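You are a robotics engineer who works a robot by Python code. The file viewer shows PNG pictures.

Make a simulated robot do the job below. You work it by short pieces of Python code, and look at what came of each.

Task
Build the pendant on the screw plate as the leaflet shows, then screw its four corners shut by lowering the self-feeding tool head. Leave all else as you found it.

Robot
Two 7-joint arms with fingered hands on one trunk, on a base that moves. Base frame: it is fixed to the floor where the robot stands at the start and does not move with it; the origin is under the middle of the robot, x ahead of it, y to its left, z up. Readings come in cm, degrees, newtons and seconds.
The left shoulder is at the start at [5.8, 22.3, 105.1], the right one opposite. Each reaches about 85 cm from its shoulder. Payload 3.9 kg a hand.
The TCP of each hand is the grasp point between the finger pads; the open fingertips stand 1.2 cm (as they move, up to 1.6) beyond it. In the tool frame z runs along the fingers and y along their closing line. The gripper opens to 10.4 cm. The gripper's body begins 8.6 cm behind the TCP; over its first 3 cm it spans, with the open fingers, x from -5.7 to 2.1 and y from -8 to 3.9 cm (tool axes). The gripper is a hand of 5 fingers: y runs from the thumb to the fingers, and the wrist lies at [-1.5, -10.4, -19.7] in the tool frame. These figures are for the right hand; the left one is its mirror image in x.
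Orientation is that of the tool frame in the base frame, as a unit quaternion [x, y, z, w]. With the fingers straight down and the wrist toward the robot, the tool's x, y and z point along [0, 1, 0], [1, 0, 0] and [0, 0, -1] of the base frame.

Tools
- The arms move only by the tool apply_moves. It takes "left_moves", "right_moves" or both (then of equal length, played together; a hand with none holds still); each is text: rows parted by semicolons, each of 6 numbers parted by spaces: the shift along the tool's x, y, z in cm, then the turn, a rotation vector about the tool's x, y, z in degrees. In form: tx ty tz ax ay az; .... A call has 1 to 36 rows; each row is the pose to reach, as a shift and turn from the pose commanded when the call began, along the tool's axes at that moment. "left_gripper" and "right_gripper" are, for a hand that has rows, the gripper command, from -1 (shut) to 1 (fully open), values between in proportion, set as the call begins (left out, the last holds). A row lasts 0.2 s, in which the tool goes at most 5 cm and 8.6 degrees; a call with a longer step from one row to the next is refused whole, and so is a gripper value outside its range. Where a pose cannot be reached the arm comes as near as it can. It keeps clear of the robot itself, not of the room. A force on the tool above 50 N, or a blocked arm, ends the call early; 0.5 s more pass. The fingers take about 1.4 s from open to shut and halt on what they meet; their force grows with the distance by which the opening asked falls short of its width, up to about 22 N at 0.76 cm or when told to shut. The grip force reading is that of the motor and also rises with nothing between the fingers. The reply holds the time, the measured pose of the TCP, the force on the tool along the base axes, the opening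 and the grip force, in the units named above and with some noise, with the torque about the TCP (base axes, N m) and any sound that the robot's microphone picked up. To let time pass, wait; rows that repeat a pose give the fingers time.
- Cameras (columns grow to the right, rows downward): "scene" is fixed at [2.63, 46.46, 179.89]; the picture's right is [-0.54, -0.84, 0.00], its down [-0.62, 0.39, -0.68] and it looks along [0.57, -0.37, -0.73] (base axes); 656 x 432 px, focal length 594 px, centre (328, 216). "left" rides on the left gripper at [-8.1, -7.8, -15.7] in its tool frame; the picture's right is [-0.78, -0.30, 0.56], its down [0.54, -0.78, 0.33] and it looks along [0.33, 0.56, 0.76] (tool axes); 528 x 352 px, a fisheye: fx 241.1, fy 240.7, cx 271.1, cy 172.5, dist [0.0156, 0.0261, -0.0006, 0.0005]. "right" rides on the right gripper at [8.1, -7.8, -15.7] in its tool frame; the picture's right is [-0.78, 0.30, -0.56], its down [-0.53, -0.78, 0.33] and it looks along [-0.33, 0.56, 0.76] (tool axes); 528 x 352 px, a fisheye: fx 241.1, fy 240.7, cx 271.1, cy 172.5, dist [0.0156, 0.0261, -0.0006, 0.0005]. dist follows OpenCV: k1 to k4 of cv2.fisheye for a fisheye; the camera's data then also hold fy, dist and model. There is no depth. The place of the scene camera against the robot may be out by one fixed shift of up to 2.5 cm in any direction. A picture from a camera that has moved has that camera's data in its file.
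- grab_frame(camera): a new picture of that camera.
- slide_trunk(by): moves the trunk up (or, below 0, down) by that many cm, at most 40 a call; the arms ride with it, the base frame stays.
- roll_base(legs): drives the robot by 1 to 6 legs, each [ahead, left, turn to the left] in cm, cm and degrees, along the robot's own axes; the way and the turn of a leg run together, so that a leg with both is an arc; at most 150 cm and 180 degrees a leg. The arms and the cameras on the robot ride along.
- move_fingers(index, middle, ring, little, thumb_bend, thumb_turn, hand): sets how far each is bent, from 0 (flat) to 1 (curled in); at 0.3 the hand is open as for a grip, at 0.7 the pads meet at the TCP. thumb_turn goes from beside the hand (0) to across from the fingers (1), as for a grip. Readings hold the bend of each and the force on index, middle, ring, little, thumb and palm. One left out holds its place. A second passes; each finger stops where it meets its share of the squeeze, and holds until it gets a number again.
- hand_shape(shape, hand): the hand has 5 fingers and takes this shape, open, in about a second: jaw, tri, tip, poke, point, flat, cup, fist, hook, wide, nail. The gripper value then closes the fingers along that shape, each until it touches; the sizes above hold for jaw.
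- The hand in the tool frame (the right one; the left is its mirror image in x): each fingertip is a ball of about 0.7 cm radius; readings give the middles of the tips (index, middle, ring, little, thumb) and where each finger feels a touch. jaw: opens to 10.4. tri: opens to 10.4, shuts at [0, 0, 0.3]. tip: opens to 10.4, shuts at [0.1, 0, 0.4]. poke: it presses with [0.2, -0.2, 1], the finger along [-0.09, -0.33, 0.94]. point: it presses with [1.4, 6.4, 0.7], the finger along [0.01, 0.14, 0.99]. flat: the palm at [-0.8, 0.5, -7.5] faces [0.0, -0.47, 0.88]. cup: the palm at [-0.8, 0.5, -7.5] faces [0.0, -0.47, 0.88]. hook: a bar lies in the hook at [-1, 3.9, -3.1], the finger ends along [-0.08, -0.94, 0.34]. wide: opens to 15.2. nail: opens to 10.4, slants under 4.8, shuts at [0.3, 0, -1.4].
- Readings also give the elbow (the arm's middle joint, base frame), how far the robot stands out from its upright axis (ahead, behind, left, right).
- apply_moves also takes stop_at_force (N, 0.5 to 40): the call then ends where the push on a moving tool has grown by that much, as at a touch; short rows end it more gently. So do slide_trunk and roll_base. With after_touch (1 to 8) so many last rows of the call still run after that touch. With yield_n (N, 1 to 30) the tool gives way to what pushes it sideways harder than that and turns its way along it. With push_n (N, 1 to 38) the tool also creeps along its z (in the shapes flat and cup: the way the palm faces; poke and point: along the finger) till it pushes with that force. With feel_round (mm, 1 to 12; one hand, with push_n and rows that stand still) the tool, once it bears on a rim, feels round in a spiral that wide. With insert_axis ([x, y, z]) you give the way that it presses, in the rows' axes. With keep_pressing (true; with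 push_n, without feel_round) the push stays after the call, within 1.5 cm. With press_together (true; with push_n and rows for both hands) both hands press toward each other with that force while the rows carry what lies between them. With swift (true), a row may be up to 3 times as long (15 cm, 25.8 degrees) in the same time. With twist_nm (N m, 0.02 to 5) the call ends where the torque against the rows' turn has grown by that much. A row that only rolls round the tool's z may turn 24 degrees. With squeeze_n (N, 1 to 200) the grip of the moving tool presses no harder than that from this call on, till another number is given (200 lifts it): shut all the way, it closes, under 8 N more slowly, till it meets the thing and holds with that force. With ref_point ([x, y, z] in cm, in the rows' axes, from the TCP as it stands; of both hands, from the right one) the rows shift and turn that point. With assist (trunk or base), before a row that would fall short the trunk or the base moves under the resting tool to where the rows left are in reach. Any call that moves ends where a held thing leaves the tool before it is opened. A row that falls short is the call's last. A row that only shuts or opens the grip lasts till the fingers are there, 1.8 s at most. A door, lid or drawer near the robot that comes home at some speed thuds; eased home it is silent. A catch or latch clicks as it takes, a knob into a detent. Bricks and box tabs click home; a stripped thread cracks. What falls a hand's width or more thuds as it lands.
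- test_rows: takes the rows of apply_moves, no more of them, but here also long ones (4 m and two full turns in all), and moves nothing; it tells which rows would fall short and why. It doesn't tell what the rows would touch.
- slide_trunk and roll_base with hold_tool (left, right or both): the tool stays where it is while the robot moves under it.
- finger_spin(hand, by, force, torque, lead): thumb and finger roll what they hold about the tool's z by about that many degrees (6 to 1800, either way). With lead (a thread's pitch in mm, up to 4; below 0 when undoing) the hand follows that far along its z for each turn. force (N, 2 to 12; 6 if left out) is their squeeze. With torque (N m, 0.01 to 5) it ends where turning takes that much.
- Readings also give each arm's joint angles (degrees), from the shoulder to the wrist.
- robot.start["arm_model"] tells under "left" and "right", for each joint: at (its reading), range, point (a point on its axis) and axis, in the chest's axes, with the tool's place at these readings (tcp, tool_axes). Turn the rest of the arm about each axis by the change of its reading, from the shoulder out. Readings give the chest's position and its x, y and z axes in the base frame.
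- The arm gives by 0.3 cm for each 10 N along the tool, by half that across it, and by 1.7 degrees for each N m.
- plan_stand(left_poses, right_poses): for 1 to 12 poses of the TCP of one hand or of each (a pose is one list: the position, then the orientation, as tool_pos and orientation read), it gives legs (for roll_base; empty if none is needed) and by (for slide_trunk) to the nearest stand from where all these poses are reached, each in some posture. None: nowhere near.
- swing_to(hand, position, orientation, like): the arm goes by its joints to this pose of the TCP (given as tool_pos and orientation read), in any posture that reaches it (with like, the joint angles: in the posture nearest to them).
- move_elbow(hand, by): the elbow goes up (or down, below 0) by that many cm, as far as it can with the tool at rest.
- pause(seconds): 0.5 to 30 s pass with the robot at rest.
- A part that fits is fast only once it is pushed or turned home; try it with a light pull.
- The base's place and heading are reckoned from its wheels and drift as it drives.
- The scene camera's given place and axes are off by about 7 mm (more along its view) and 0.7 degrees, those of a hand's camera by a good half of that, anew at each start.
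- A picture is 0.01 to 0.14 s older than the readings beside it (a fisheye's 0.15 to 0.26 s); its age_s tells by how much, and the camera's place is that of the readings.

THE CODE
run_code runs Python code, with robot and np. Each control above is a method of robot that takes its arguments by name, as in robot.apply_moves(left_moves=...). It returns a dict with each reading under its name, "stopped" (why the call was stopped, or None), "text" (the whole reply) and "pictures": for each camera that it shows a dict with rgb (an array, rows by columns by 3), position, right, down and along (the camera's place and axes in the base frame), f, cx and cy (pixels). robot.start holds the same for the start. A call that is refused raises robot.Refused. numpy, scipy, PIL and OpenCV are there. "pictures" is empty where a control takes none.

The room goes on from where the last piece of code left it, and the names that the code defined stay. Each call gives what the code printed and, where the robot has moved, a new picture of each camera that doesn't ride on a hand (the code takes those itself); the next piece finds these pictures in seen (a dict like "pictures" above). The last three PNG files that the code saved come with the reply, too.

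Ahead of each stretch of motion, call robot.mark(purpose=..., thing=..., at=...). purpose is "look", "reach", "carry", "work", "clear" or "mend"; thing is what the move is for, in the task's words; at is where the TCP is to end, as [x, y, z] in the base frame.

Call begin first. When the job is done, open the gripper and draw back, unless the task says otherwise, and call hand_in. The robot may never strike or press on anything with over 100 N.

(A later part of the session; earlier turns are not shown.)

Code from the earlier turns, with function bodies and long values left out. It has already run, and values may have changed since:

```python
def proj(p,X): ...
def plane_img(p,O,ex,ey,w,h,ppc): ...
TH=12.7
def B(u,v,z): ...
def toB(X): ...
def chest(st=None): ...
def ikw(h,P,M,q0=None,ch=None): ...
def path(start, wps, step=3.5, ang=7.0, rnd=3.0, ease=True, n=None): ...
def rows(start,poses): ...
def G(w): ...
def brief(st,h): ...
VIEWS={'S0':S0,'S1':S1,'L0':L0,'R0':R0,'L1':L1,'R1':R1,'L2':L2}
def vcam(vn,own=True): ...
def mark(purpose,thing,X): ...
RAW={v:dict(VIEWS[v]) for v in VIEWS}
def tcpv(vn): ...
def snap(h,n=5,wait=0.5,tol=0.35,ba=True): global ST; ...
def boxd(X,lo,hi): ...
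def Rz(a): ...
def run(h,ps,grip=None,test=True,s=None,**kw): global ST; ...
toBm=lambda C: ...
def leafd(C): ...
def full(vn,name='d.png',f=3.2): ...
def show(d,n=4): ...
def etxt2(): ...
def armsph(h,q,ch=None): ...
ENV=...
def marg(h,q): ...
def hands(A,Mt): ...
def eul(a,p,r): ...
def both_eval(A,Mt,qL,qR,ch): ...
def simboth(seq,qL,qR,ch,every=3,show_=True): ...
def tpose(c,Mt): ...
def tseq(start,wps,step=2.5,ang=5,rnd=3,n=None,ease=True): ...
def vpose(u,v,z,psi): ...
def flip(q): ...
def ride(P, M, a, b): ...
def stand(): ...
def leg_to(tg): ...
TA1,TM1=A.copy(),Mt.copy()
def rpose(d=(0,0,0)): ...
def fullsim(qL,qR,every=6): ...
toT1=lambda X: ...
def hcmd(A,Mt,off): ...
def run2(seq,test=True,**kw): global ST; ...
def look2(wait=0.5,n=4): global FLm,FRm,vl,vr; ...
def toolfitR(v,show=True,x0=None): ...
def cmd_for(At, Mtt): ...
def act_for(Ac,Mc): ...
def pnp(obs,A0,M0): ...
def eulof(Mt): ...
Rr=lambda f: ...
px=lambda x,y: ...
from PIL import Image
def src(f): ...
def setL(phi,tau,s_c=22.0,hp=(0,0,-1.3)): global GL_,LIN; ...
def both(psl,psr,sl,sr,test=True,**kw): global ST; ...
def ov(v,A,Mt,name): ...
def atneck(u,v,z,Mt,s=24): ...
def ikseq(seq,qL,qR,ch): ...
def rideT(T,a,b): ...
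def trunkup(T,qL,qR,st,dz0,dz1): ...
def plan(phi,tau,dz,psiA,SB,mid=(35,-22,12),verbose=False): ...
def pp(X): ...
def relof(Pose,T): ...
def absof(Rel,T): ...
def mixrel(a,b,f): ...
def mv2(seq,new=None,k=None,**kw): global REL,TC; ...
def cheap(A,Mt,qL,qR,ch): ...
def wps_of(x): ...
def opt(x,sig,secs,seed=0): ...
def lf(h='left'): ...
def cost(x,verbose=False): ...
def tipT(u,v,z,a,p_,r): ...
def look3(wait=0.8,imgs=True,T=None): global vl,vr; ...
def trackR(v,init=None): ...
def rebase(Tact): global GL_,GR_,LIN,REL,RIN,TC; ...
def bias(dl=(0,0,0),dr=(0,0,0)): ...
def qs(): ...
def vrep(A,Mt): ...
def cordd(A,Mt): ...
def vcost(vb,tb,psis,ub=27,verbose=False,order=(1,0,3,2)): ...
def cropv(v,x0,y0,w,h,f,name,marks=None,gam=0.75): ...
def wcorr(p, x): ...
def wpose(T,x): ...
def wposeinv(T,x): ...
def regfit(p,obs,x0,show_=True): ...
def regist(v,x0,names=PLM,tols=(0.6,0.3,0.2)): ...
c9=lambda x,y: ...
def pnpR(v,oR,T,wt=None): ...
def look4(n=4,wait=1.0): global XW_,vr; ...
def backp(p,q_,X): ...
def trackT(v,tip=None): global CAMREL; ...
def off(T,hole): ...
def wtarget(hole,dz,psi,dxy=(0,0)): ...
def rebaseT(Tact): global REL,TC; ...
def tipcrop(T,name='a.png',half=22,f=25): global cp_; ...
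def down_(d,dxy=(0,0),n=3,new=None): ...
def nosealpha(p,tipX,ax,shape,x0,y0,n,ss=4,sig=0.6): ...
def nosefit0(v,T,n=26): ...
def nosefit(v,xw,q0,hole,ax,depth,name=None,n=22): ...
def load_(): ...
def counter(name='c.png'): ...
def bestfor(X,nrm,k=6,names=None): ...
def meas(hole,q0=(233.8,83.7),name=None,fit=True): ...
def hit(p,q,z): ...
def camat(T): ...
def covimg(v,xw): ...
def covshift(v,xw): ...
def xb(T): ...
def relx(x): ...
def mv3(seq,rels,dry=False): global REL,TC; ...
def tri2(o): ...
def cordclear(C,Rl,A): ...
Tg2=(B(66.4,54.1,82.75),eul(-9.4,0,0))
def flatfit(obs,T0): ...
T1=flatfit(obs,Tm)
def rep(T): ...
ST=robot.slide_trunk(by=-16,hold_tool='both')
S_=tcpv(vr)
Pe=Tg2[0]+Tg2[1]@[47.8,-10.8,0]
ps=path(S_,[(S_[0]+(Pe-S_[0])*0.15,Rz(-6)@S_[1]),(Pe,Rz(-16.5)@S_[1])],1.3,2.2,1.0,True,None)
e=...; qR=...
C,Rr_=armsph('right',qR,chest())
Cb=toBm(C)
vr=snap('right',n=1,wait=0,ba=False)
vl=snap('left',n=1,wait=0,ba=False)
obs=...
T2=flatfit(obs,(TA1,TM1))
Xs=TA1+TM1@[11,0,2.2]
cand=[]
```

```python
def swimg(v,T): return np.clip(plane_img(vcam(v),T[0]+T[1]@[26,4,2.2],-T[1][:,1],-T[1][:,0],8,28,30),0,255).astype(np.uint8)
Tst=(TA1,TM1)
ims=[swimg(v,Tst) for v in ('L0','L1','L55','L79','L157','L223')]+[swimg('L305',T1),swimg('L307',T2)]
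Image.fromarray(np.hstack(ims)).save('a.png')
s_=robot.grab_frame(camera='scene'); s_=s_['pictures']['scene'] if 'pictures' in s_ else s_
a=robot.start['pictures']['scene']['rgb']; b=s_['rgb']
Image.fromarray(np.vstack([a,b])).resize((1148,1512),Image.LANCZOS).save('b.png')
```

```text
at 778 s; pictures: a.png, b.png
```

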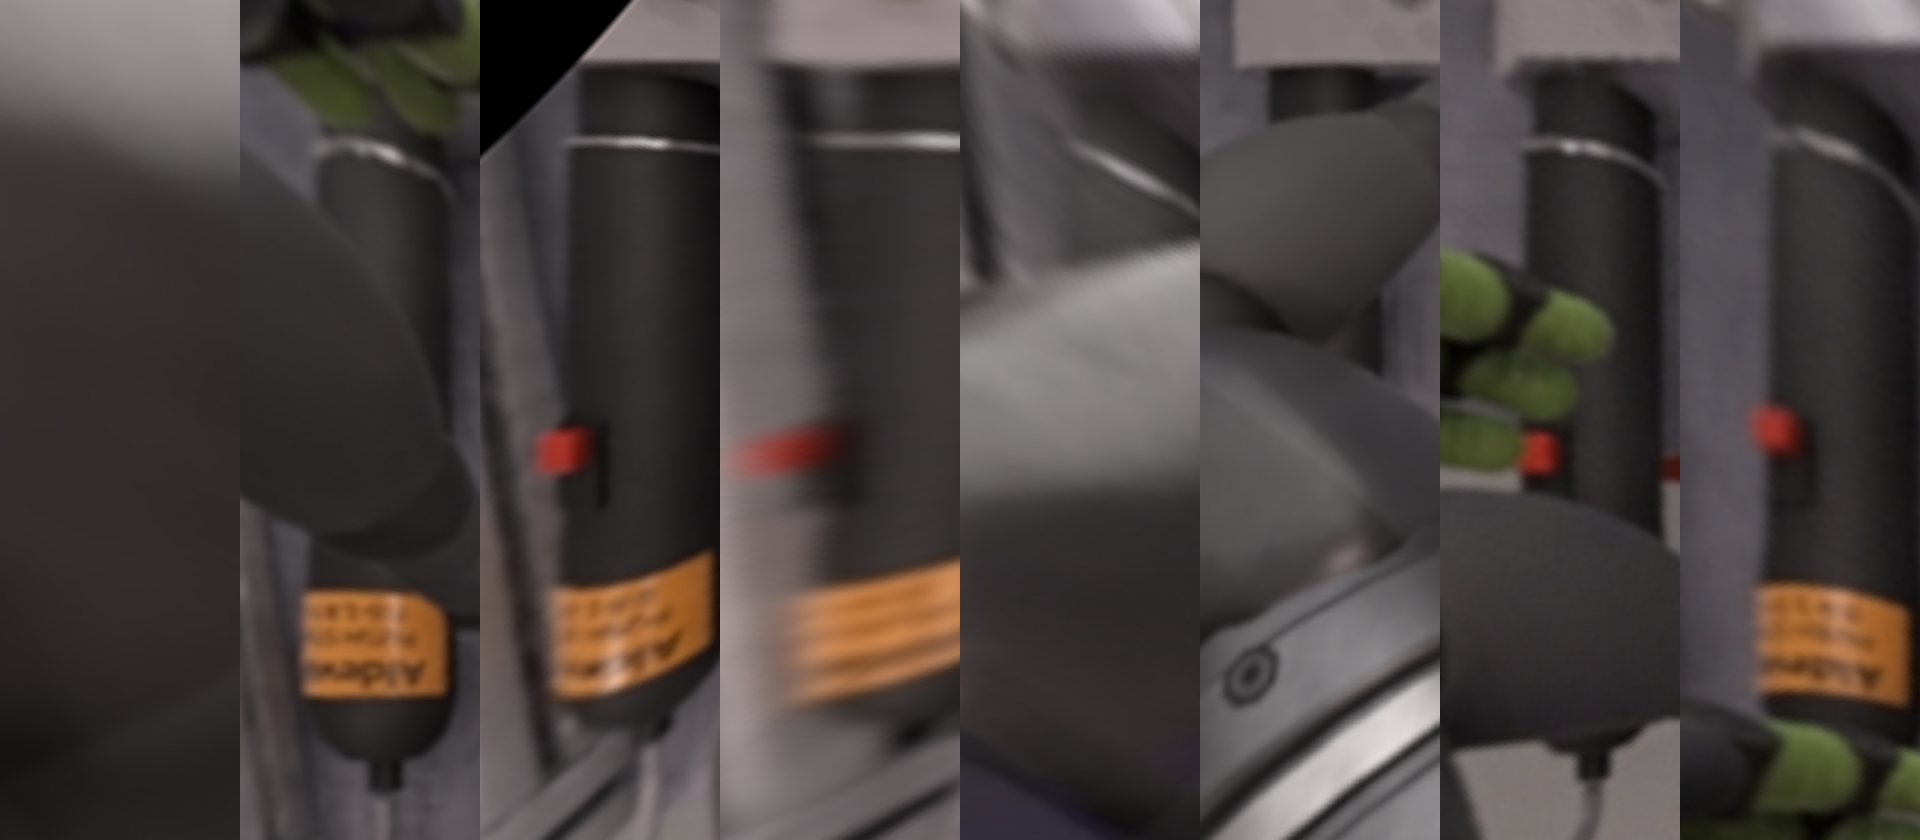

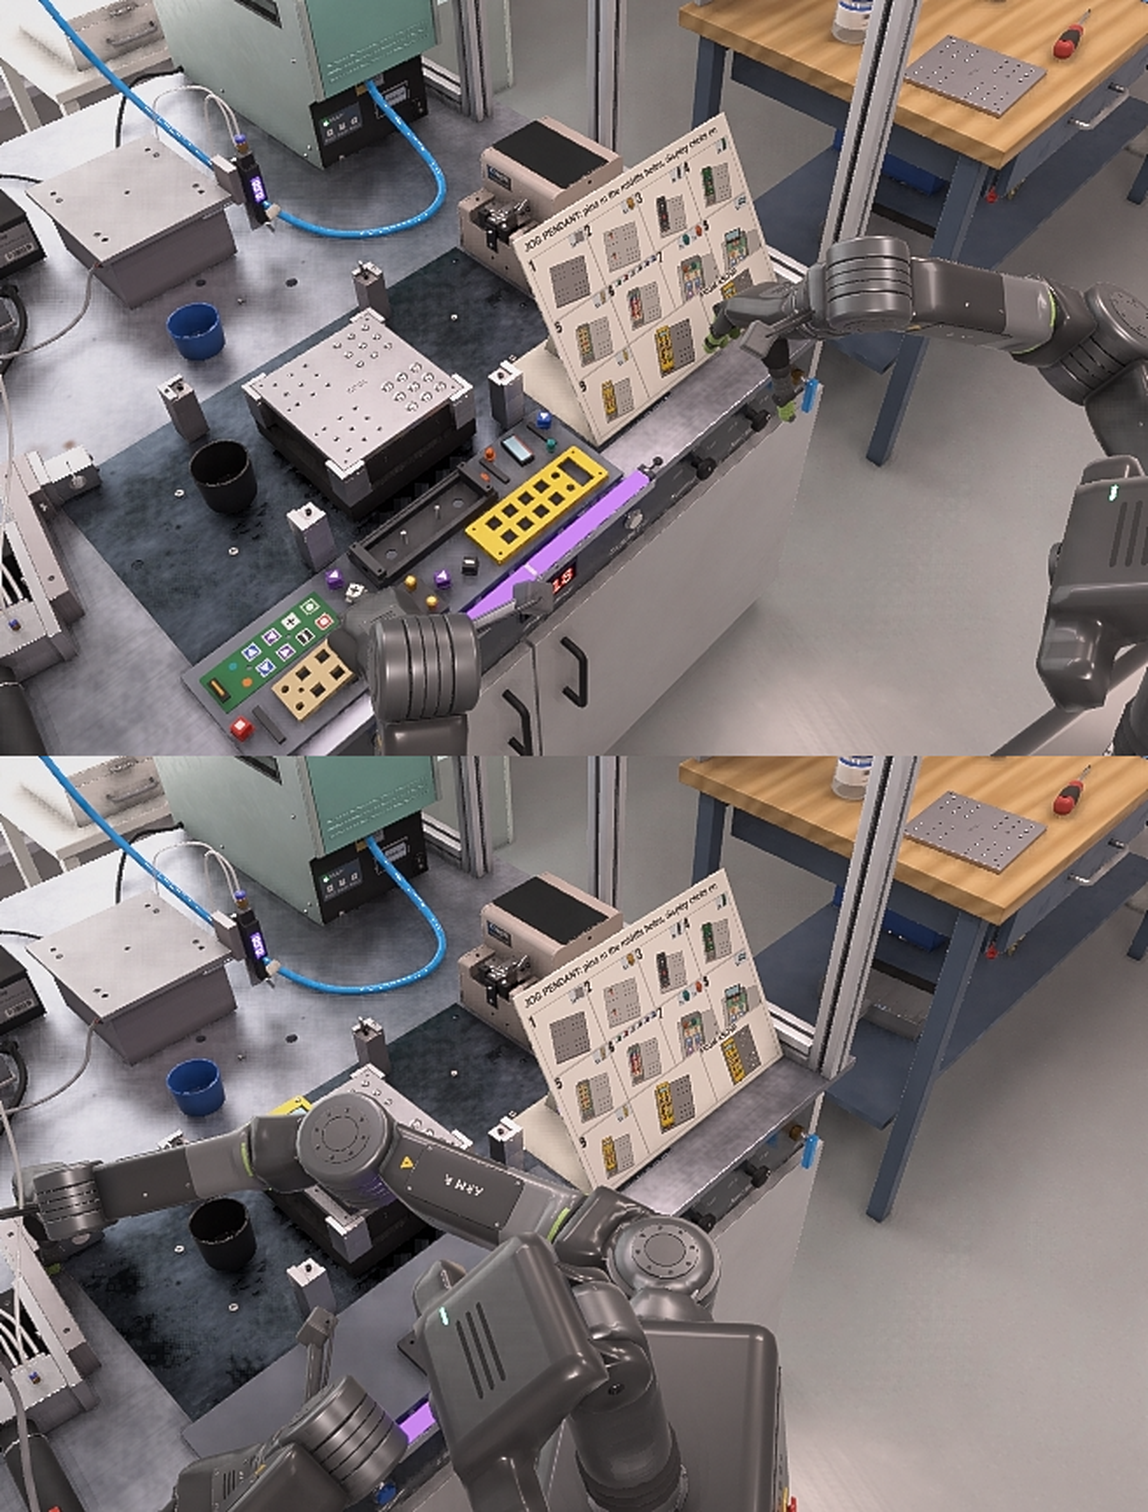

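```python
SL=tcpv(vl); tips=np.array(ST['left_fingertips']); print(tips)
for dy in (0,12,22):
    Mn=Rz(dy)@SL[1]; off_=np.array([toB(Mn@t_) for t_ in tips]); 
    # push until the leading finger is 2.9 cm from the wanted axis line
    Tw_=(B(66.6,54.3,82.75),eul(-9.3,0,0)); Pn=B(71.5,45,82.9)
    tt=[(Pn+Mn@t_-Tw_[0])@Tw_[1] for t_ in tips]; lead=max(t_[1] for t_ in tt[:3]); Pn=Pn+B(0,-2.9-lead,0)
    wp=[(Pn+B(-2,-6.5,3.5),Mn),(Pn+B(-0.8,-5.0,0),Mn),(Pn,Mn)]
    ps=path(SL,wp,2.5,6,1.5,True,None); qL=qs()[0]; mm=99
    for P,M in ps: qL,e=ikw('left',P,M,qL,chest()); mm=min(mm,marg('left',qL))
    C,Rl=armsph('left',qL,chest()); Cr,Rr_=armsph('right',qs()[1],chest())
    print(dy,toB(Pn),np.round(qL),round(e,2),round(mm,1),'cord',round(float(cordclear(C,Rl,Tw_[0])),1),'LR',round(float((np.linalg.norm(C[:,None]-Cr[None],axis=2)-Rl[:,None]-Rr_[None]).min()),1),'post',round(float((boxd(toBm(C),*ENV['postCL'])-Rl).min()),1))
    print([np.round((Pn+Mn@t_-Tw_[0])@Tw_[1],1).tolist() for t_ in tips],'thumb at start',toB(wp[1][0]+Mn@tips[4]))
    print(robot.test_rows(left_moves=rows(SL,ps))['text'].split('\n')[0])
```

```text
[[-0.55  3.66  0.37]
 [ 1.1   3.63  0.31]
 [ 2.83  3.82  0.01]
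 [ 4.22  4.   -1.19]
 [ 0.52 -4.33  0.27]]
0 [71.5  45.81 82.9 ] [ 103.   15. -100.  105.   49.  -88.  116.] 0.01 6.7 cord 7.6 LR 13.4 post 7.5
[[8.4, -4.6, 0.1], [6.9, -3.9, -0.1], [5.4, -2.9, -0.1], [4.0, -2.1, 0.8], [3.9, -11.2, -0.5]] thumb at start [67.83 37.58 82.26]
every row is in reach
12 [71.5  46.08 82.9 ] [ 103.   11. -100.  101.   52.  -95.  126.] 0.01 6.0 cord 7.9 LR 12.2 post 6.9
[[7.7, -3.9, 0.1], [6.1, -3.5, -0.1], [4.4, -2.9, -0.1], [2.9, -2.4, 0.8], [4.7, -11.4, -0.5]] thumb at start [68.56 37.32 82.26]
every row is in reach
22 [71.5  46.45 82.9 ] [ 103.    8. -100.   96.   55. -101.  133.] 0.01 5.2 cord 7.7 LR 11.4 post 6.6
[[7.0, -3.3, 0.1], [5.3, -3.2, -0.1], [3.6, -2.9, -0.1], [2.0, -2.7, 0.8], [5.3, -11.2, -0.5]] thumb at start [69.25 37.38 82.26]
every row is in reach
at 778 s; pictures: scene
```

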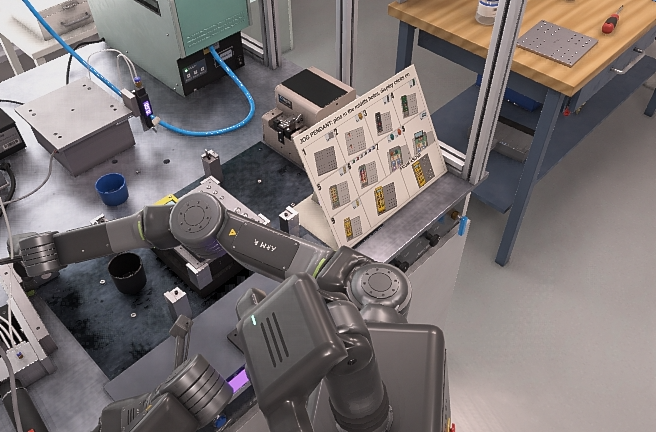

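```python
Mn=Rz(12)@SL[1]; Pn=B(71.8,45.7,83.2); SR=tcpv(vr)
pa=path(SL,[(Pn+B(-2.5,-5.8,4),Mn),(Pn+B(-1.0,-4.3,0),Mn)],2.5,6,1.5,False,None)
pb=path(pa[-1],[(Pn,Mn)],n=6,ease=False); pl=pa+pb
pr=[SR]*(len(pa)+1)+path(SR,[(SR[0]+B(1.0,0.2,0),SR[1])],n=5,ease=False)
print([np.round(toB(p_[0]),1).tolist() for p_ in pl])
mark('carry','tool head',Pn)
both(pl,pr,SL,SR); CL=pl[-1]; CR=pr[-1]
vr=snap('right',n=1,wait=0,ba=False); vl=snap('left',n=1,wait=0,ba=False); ov(vl,TA1,TM1,'a.png'); ov(vr,TA1,TM1,'b.png')
```

```text
[[62.0, 38.3, 91.7], [63.8, 38.7, 90.6], [65.7, 39.1, 89.4], [67.6, 39.5, 88.3], [69.2, 40.0, 87.0], [70.1, 40.7, 85.1], [70.8, 41.4, 83.2], [71.0, 42.1, 83.2], [71.1, 42.8, 83.2], [71.3, 43.6, 83.2], [71.5, 44.3, 83.2], [71.6, 45.0, 83.2], [71.8, 45.7, 83.2]]
left t 781.2 B [71.9  45.63 83.17] yaw 66.7 zax [ 0.19 -0.01 -0.98] F [-0.44 -1.03  1.7 ] T [ 0.13 -0.03  0.03] w 6.56 gf 1.2 ff [0.0, 0.0, 2.1, 0.0, 0.1, 0.1]
   q [107.2, 9.3, -103.7, 100.1, 56.1, -92.4, 128.6] elbow [ 43.97  59.82 108.65] tips [-0.55, 3.66, 0.37] [0.52, -4.33, 0.27] stopped: None
right t 781.2 B [112.91  35.28  82.72] yaw -17.2 zax [ 0.25  0.24 -0.94] F [-7.92 -1.49 -0.4 ] T [0.02 0.23 0.76] w 6.27 gf 24.8 ff [4.5, 1.0, 4.1, 11.5, 28.8, 0.1]
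   q [100.3, 19.3, -112.3, 32.2, -115.8, 48.5, -91.3] elbow [ 75.67  12.1  104.59] tips [0.56, 3.01, 0.39] [-0.23, -4.69, 0.34] stopped: None
R308 landmarks 0 TCP [112.93  35.17  82.79] yaw -17.06 zax [0.2444, 0.2403] VD None F [-7.92 -1.49 -0.4 ] w 6.27
L309 landmarks 0 TCP [71.86 45.68 83.15] yaw 66.69 zax [0.1867, -0.0137] VD None F [-0.44 -1.03  1.7 ] w 6.56
at 782 s; pictures: scene, a.png, b.png
```

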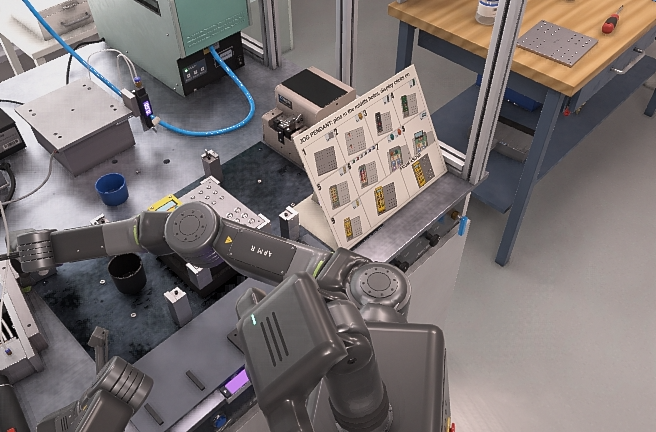

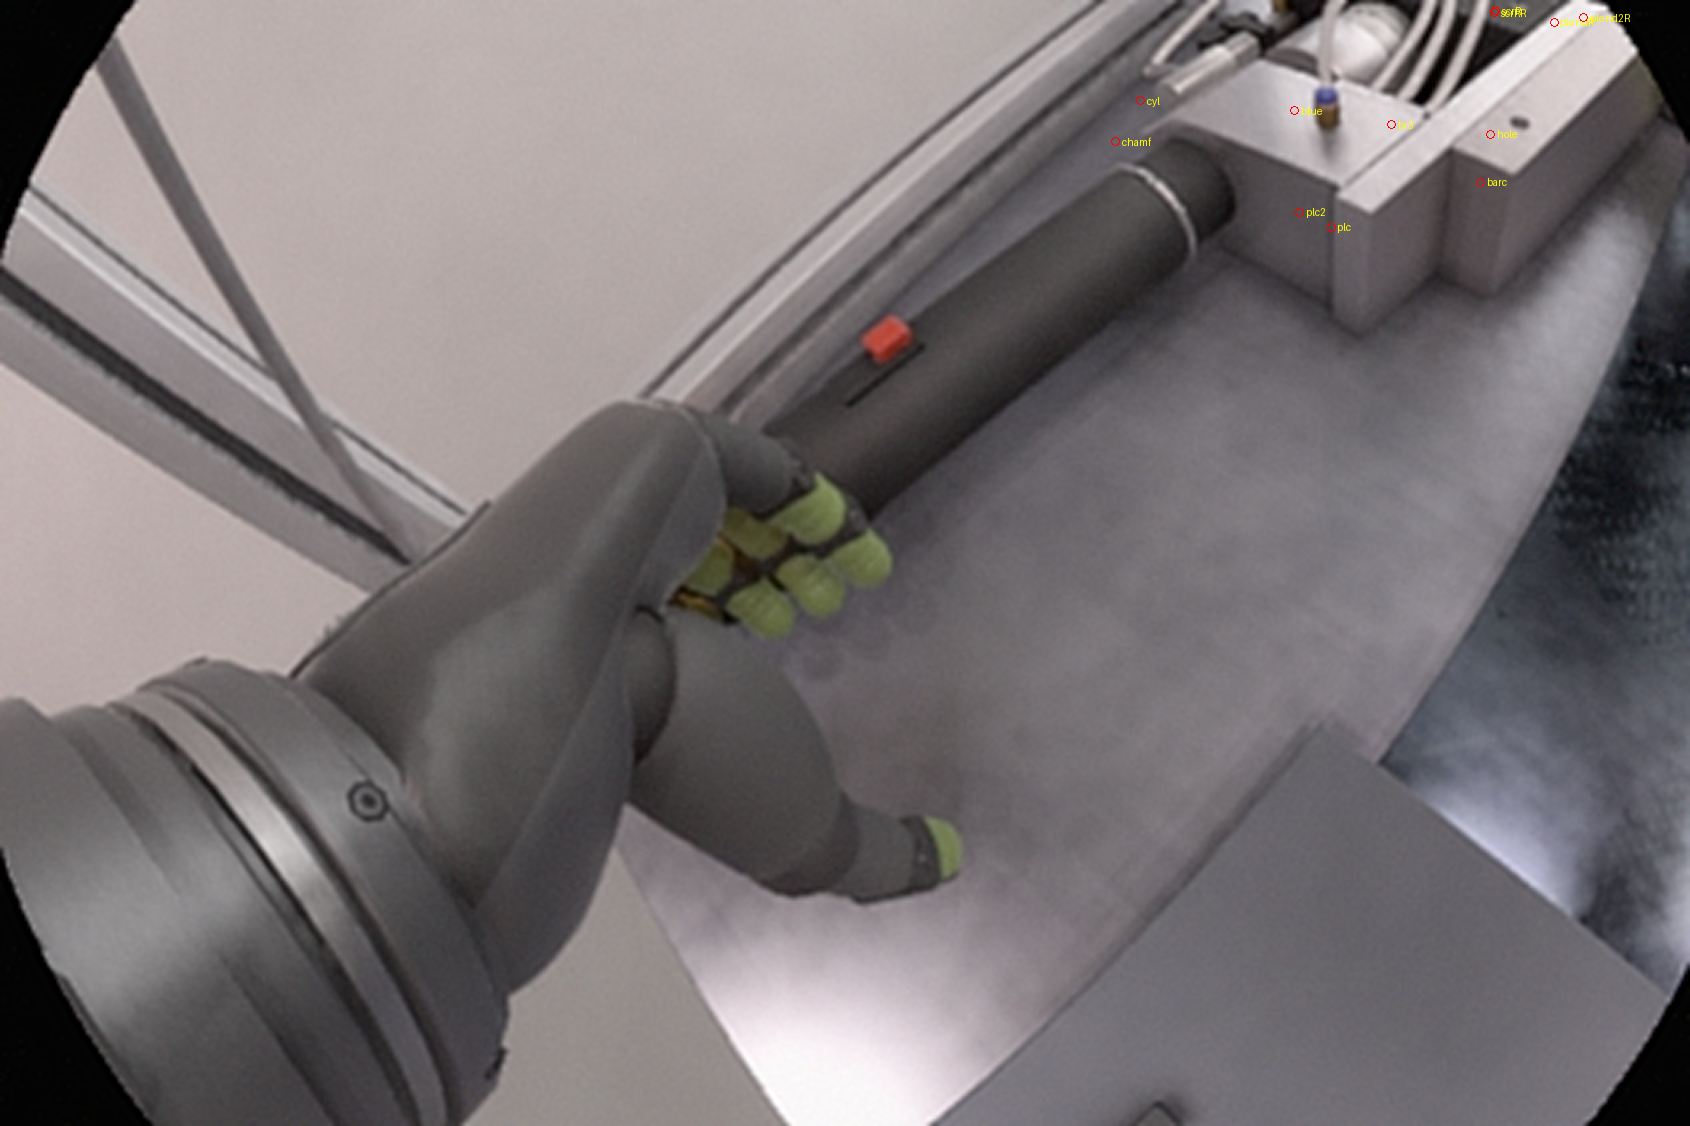

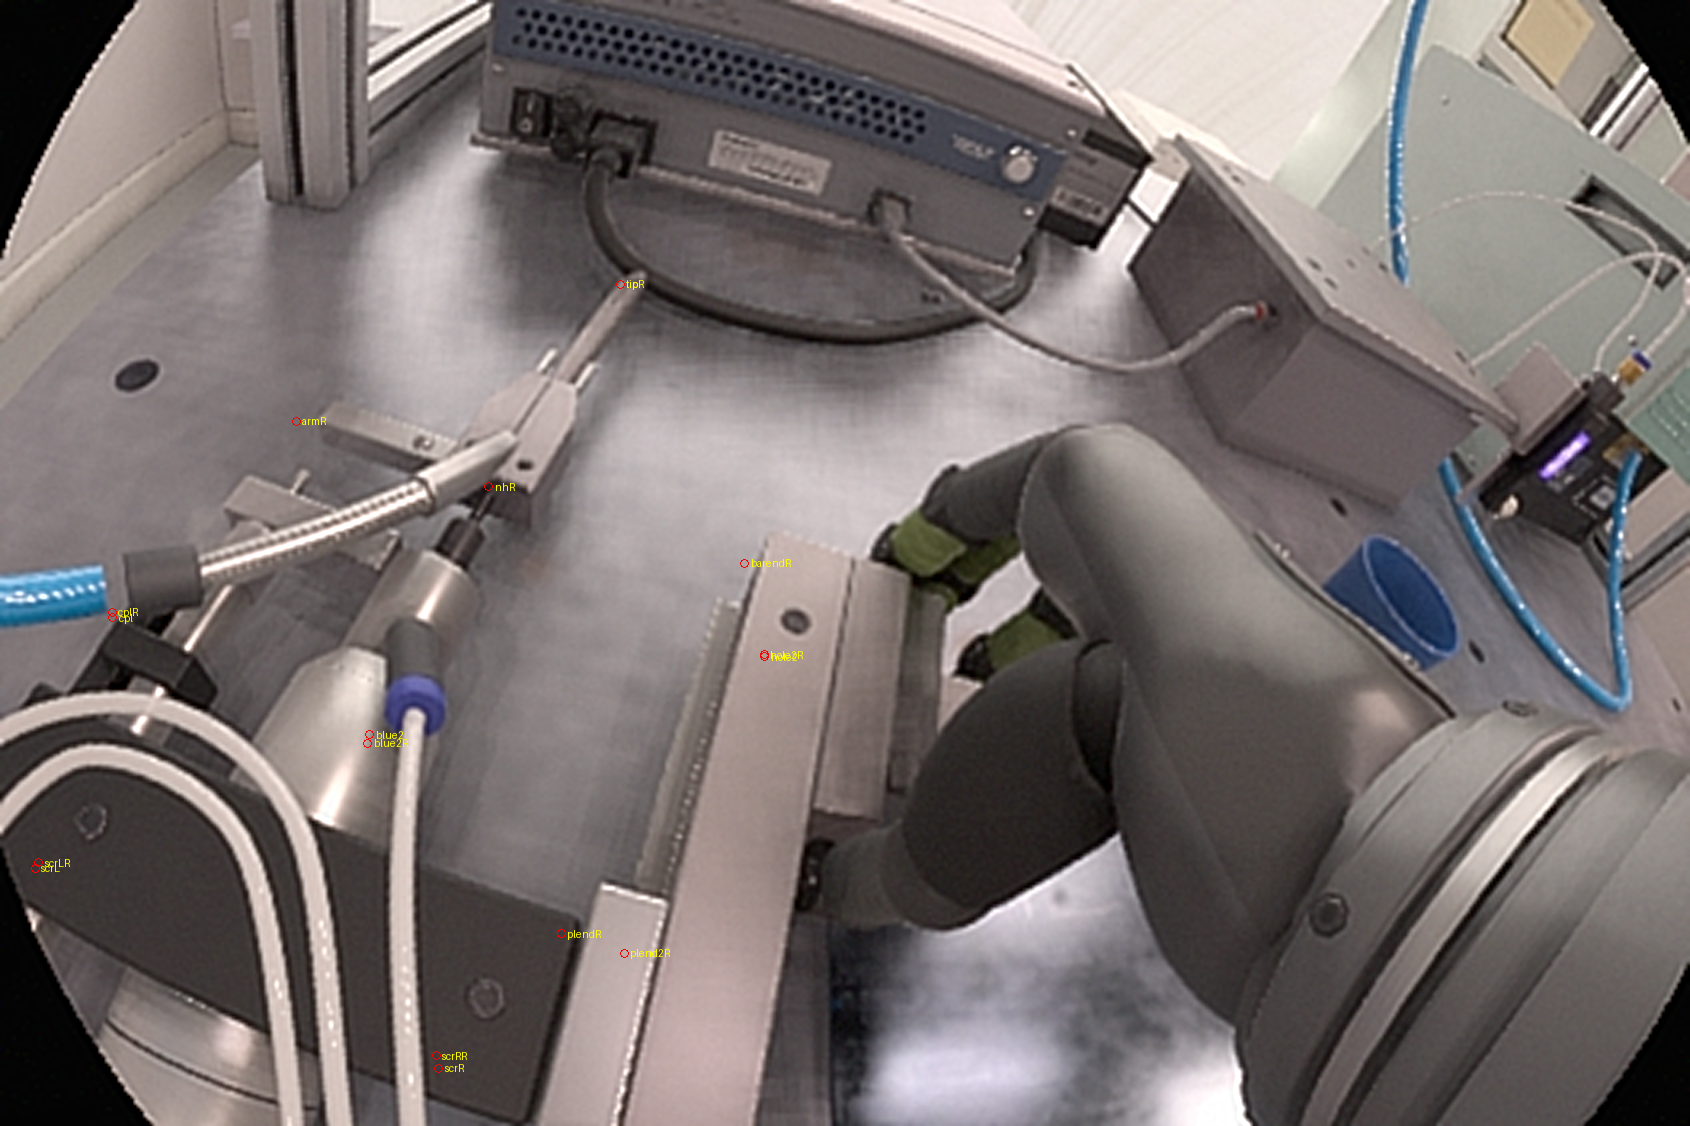

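```python
obs={vr:{'tipR':(638,275),'hole2R':(795,621),'scrLR':(90,820),'scrRR':(486,998),'blue2R':(415,702),'nhR':(524,465),'plendR':(603,883),'plend2R':(667,901),'barendR':(770,534),'armR':(336,403)},
     vl:{'blue':(1326,96),'plc':(1368,211),'plc2':(1336,195),'barc':(1510,173),'hole':(1519,123)}}
T3=flatfit(obs,(TA1,TM1))
for T in (T3,(TA1,TM1)): rep(T)
SL=tcpv(vl); SR=tcpv(vr); sx,tx=T3[1][:,0],T3[1][:,1]
R1=(SR[0]-sx*1.0-tx*0.3,Rz(2)@SR[1]); R2=(R1[0]-tx*0.6+B(-0.5,0,9),R1[1])
Mr=Rz(TH+20)@np.array([[0,1,0],[1,0,0],[0,0,-1.]]); R3=(B(76,19,103),Mr)
pr=path(SR,[R1],n=3,ease=False)+path(R1,[R2,R3],3.5,7,3,True,None)
L3=(B(57,41,96),Rz(-20)@SL[1]); pl=path(SL,[(SL[0]+B(-1,-2.5,3),SL[1]),L3],3,7,2,True,len(pr))
qL,qR=qs(); w={}; mm=99
for a_,b_ in zip(pl,pr):
    qL,e1=ikw('left',*a_,qL,chest()); qR,e2=ikw('right',*b_,qR,chest()); mm=min(mm,marg('left',qL),marg('right',qR))
    Cl,Rl=armsph('left',qL,chest()); Cr,Rr_=armsph('right',qR,chest()); d={'LR':(np.linalg.norm(Cl[:,None]-Cr[None],axis=2)-Rl[:,None]-Rr_[None]).min(),'cord':cordclear(Cl,Rl,T3[0]),'leaf':(leafd(Cr)-Rr_).min()}
    for k,b in ENV.items(): d['L'+k]=(boxd(toBm(Cl),*b)-Rl).min(); d['R'+k]=(boxd(toBm(Cr),*b)-Rr_).min()
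    for k,x in d.items(): w[k]=min(w.get(k,99),x)
print(len(pr),np.round(qL),np.round(qR),round(mm,1),{k:round(float(x),1) for k,x in show(w,7).items()})
print([np.round(toB(p_[0])).astype(int).tolist() for p_ in pr]); print(G(9.2))
print(robot.test_rows(left_moves=rows(SL,pl),right_moves=rows(SR,pr))['text'].split('\n')[0])
```

```text
res [1.9 0.3 0.9 0.6 0.2 0.2 0.4 0.6 1.4 1.  1.3 0.9 1.2 1.1 0.6]
rear [67.89 53.97 82.73] com [98.75 45.25 82.73] tip [129.57  43.36  82.78] [-9.88  0.    0.  ]
rear [66.8  54.55 82.75] com [97.69 45.9  82.75] tip [128.51  44.08  82.82] [-9.74 -0.02  0.14]
19 [122.  26. -87. 135.  73. -98. 123.] [ 149.   64. -106.  128.  -92.   91. -104.] 9.2 {'Rpend': 6.4, 'LpostCL': 7.0, 'Rcup': 7.5, 'LwallL': 7.9, 'RpostL': 8.3, 'LR': 8.7, 'cord': 8.7}
[[113, 35, 83], [112, 35, 83], [112, 35, 83], [112, 35, 84], [112, 35, 88], [111, 34, 91], [109, 33, 93], [106, 32, 93], [103, 31, 94], [100, 30, 95], [97, 28, 96], [94, 27, 97], [91, 26, 98], [88, 24, 99], [85, 23, 100], [82, 22, 101], [79, 20, 102], [77, 19, 103], [76, 19, 103]]
0.7692307692307689
every row is in reach
at 782 s; pictures: scene
```

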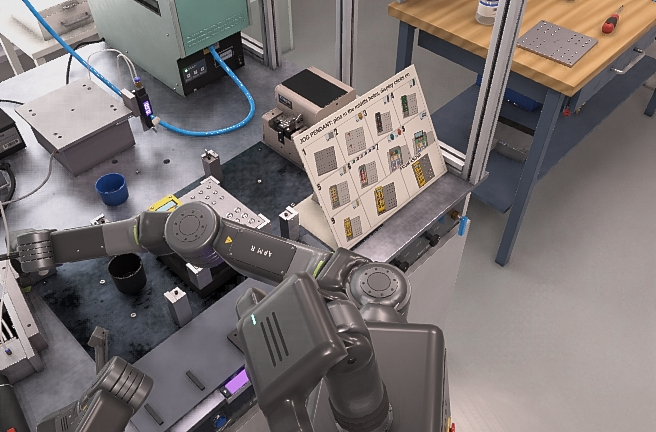

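```python
R3=(B(75,22,100),Mr)
pr=path(SR,[R1],n=4,ease=False)+path(R1,[R2,R3],3.5,7,3,True,None)
pl=path(SL,[(SL[0]+B(-1,-2.5,3),SL[1]),(B(57,43,95),L3[1])],3,7,2,True,len(pr))
qL,qR=qs(); lr=99
for a_,b_ in zip(pl,pr):
    qL,_=ikw('left',*a_,qL,chest()); qR,_=ikw('right',*b_,qR,chest()); Cl,Rl=armsph('left',qL,chest()); Cr,Rr_=armsph('right',qR,chest()); lr=min(lr,(np.linalg.norm(Cl[:,None]-Cr[None],axis=2)-Rl[:,None]-Rr_[None]).min())
print('LR',lr); assert lr>5
mark('clear','tool head',R3[0])
both(pl,pr,SL,SR,right_gripper=float(G(9.2)))
vr=snap('right',n=3,wait=0,ba=False); vl=snap('left',n=1,wait=0,ba=False); ov(vl,*T3,'a.png'); full(vr,'b.png')
```

```text
LR 6.616456428609768
left t 787.1 B [57.01 42.99 94.99] yaw 46.8 zax [ 0.17 -0.07 -0.98] F [-0.04 -0.2   0.1 ] T [-0.01  0.    0.  ] w 6.57 gf 0.1 ff [0.0, 0.1, 0.0, 0.0, 0.1, 0.0]
   q [120.6, 29.1, -88.3, 135.7, 70.9, -97.0, 120.5] elbow [ 34.01  66.02 114.97] tips [-0.55, 3.66, 0.37] [0.52, -4.33, 0.27] stopped: None
right t 787.1 B [74.68 23.16 99.26] yaw 18.1 zax [ 0.01 -0.   -1.  ] F [-1.04 -0.07 -0.5 ] T [-0.05  0.02  0.02] w 9.11 gf 0.1 ff [0.1, 0.0, 0.0, 0.0, 0.1, 0.0]
   q [144.8, 55.4, -109.0, 130.6, -96.7, 87.7, -92.0] elbow [ 71.09 -11.47 118.38] tips [0.59, 5.33, 0.41] [-0.06, -5.41, 0.21] stopped: None
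R310 landmarks 0 TCP [74.76 23.05 99.31] yaw 18.15 zax [0.0098, -0.0036] VD None F [-1.04 -0.07 -0.5 ] w 9.11
L311 landmarks 0 TCP [56.98 42.95 94.96] yaw 46.61 zax [0.171, -0.0749] VD None F [-0.04 -0.2   0.1 ] w 6.57
at 787 s; pictures: scene, a.png, b.png
```

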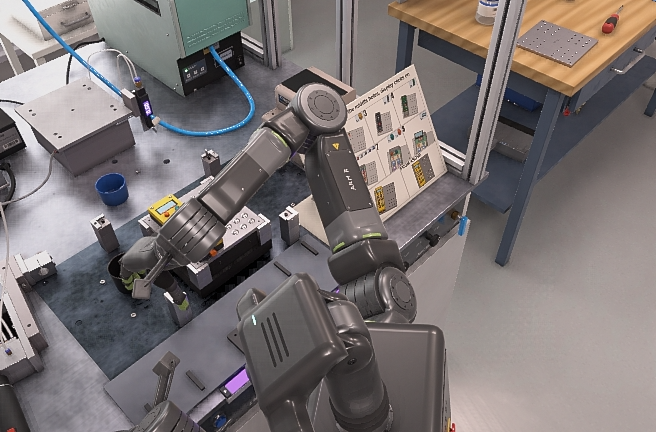

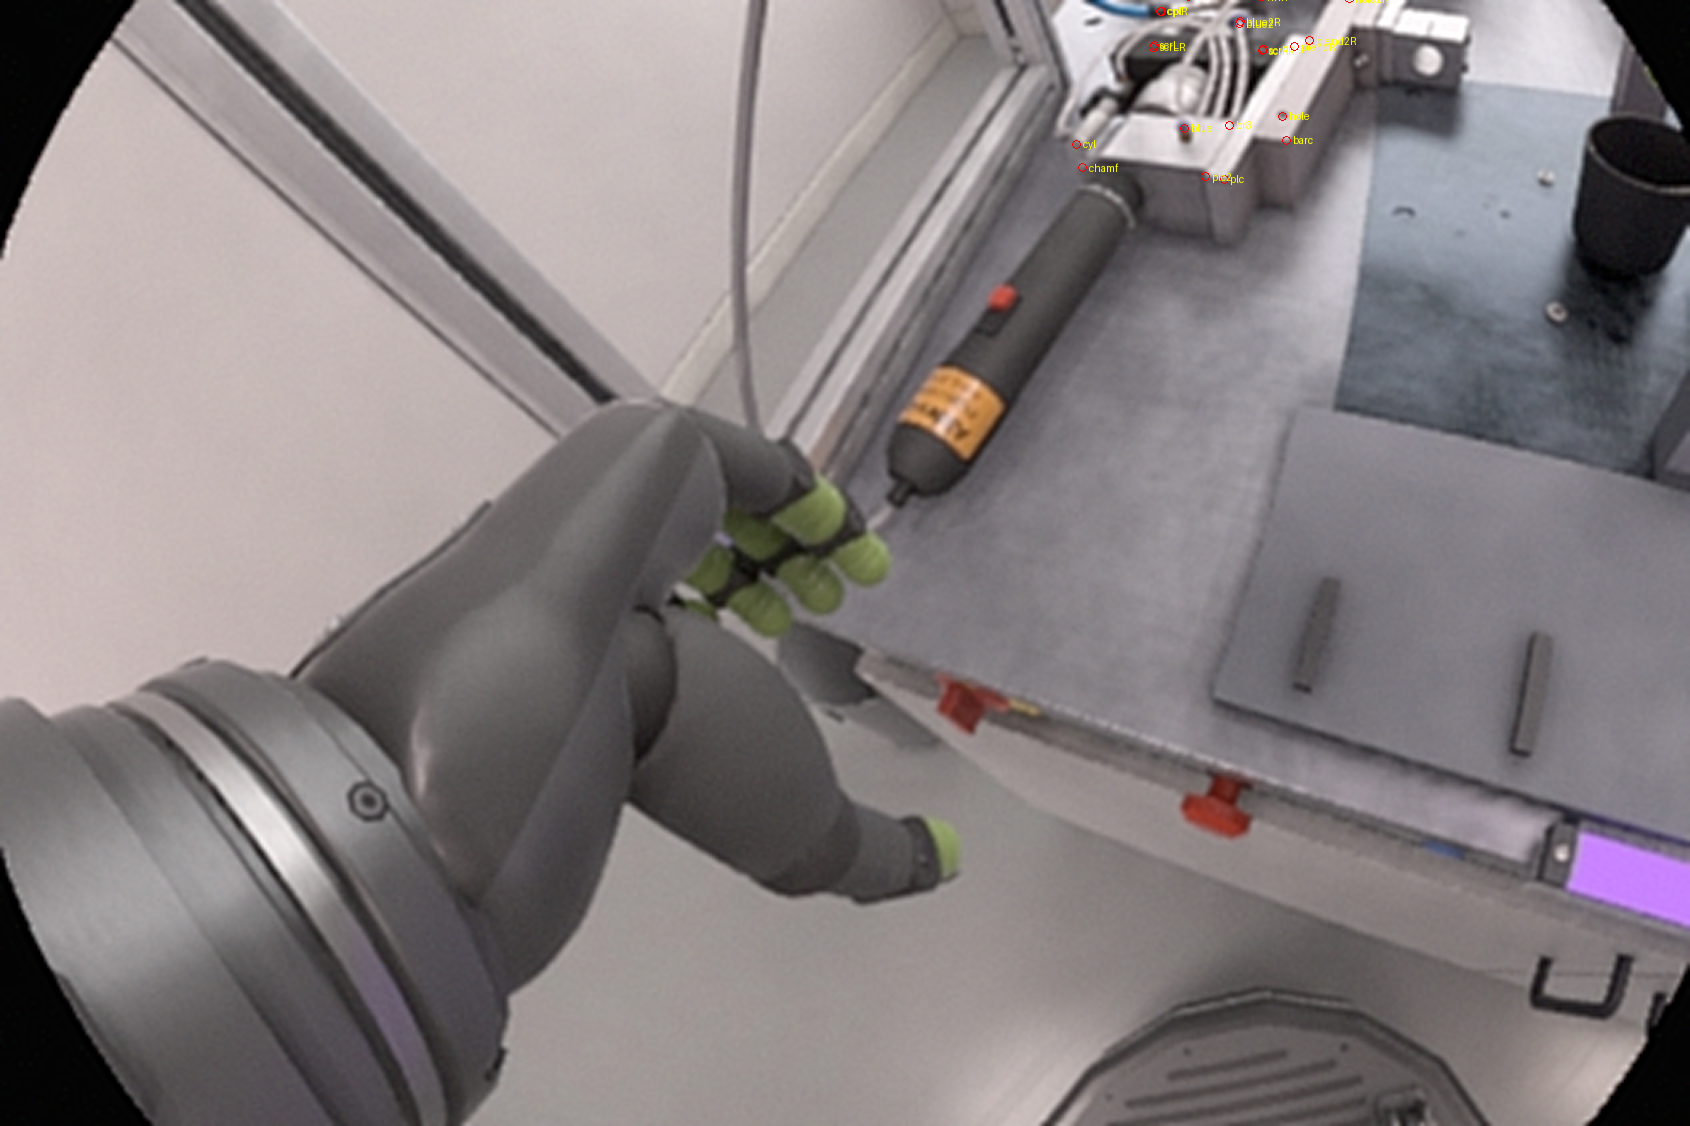

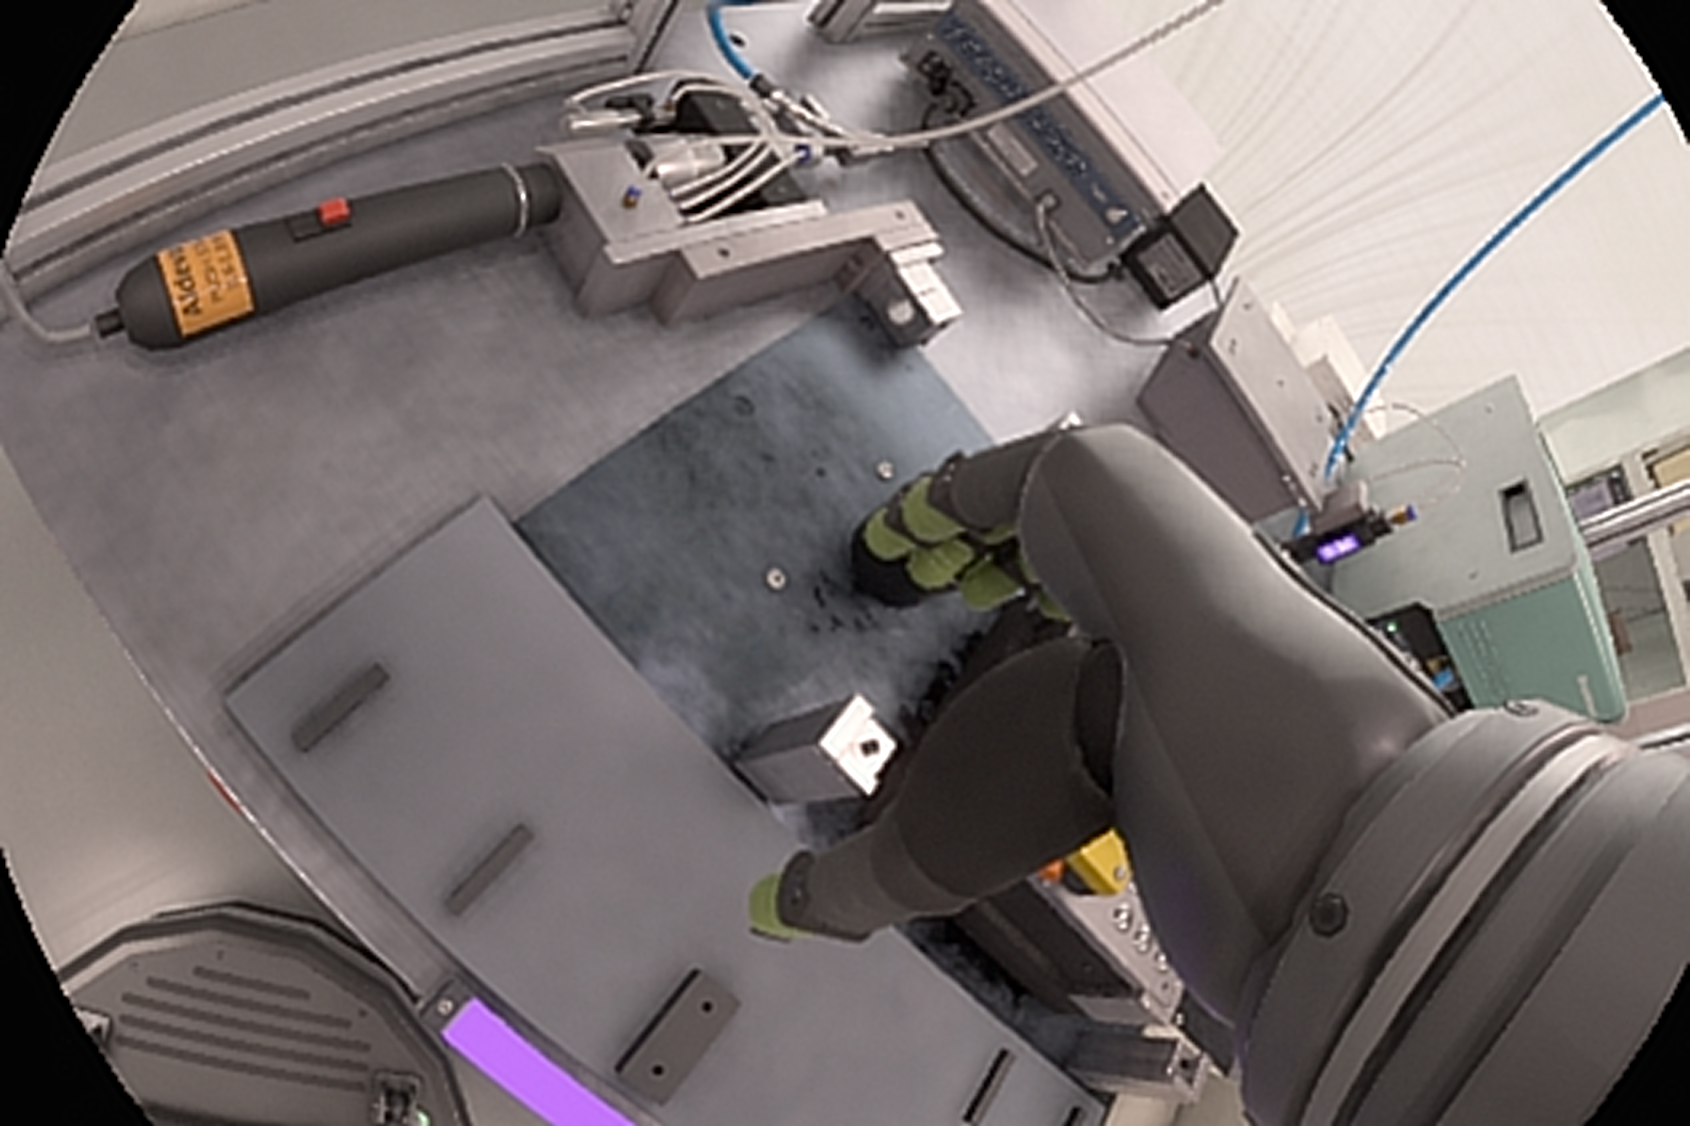

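```python
fr=[]
for i in range(4):
    s_=robot.grab_frame(camera='scene'); s_=s_['pictures']['scene'] if 'pictures' in s_ else s_; fr.append(s_['rgb'].astype(np.float32))
b=np.mean(fr,0).astype(np.uint8); pS=dict(s_); 
im=Image.fromarray(b).crop((130,170,290,300)).resize((1280,1040),Image.LANCZOS); im.save('a.png')
a=robot.start['pictures']['scene']['rgb']
Image.fromarray((0.5*a+0.5*b).astype(np.uint8)).resize((1640,1080),Image.LANCZOS).save('b.png')
```

```text
at 787 s; pictures: a.png, b.png
```

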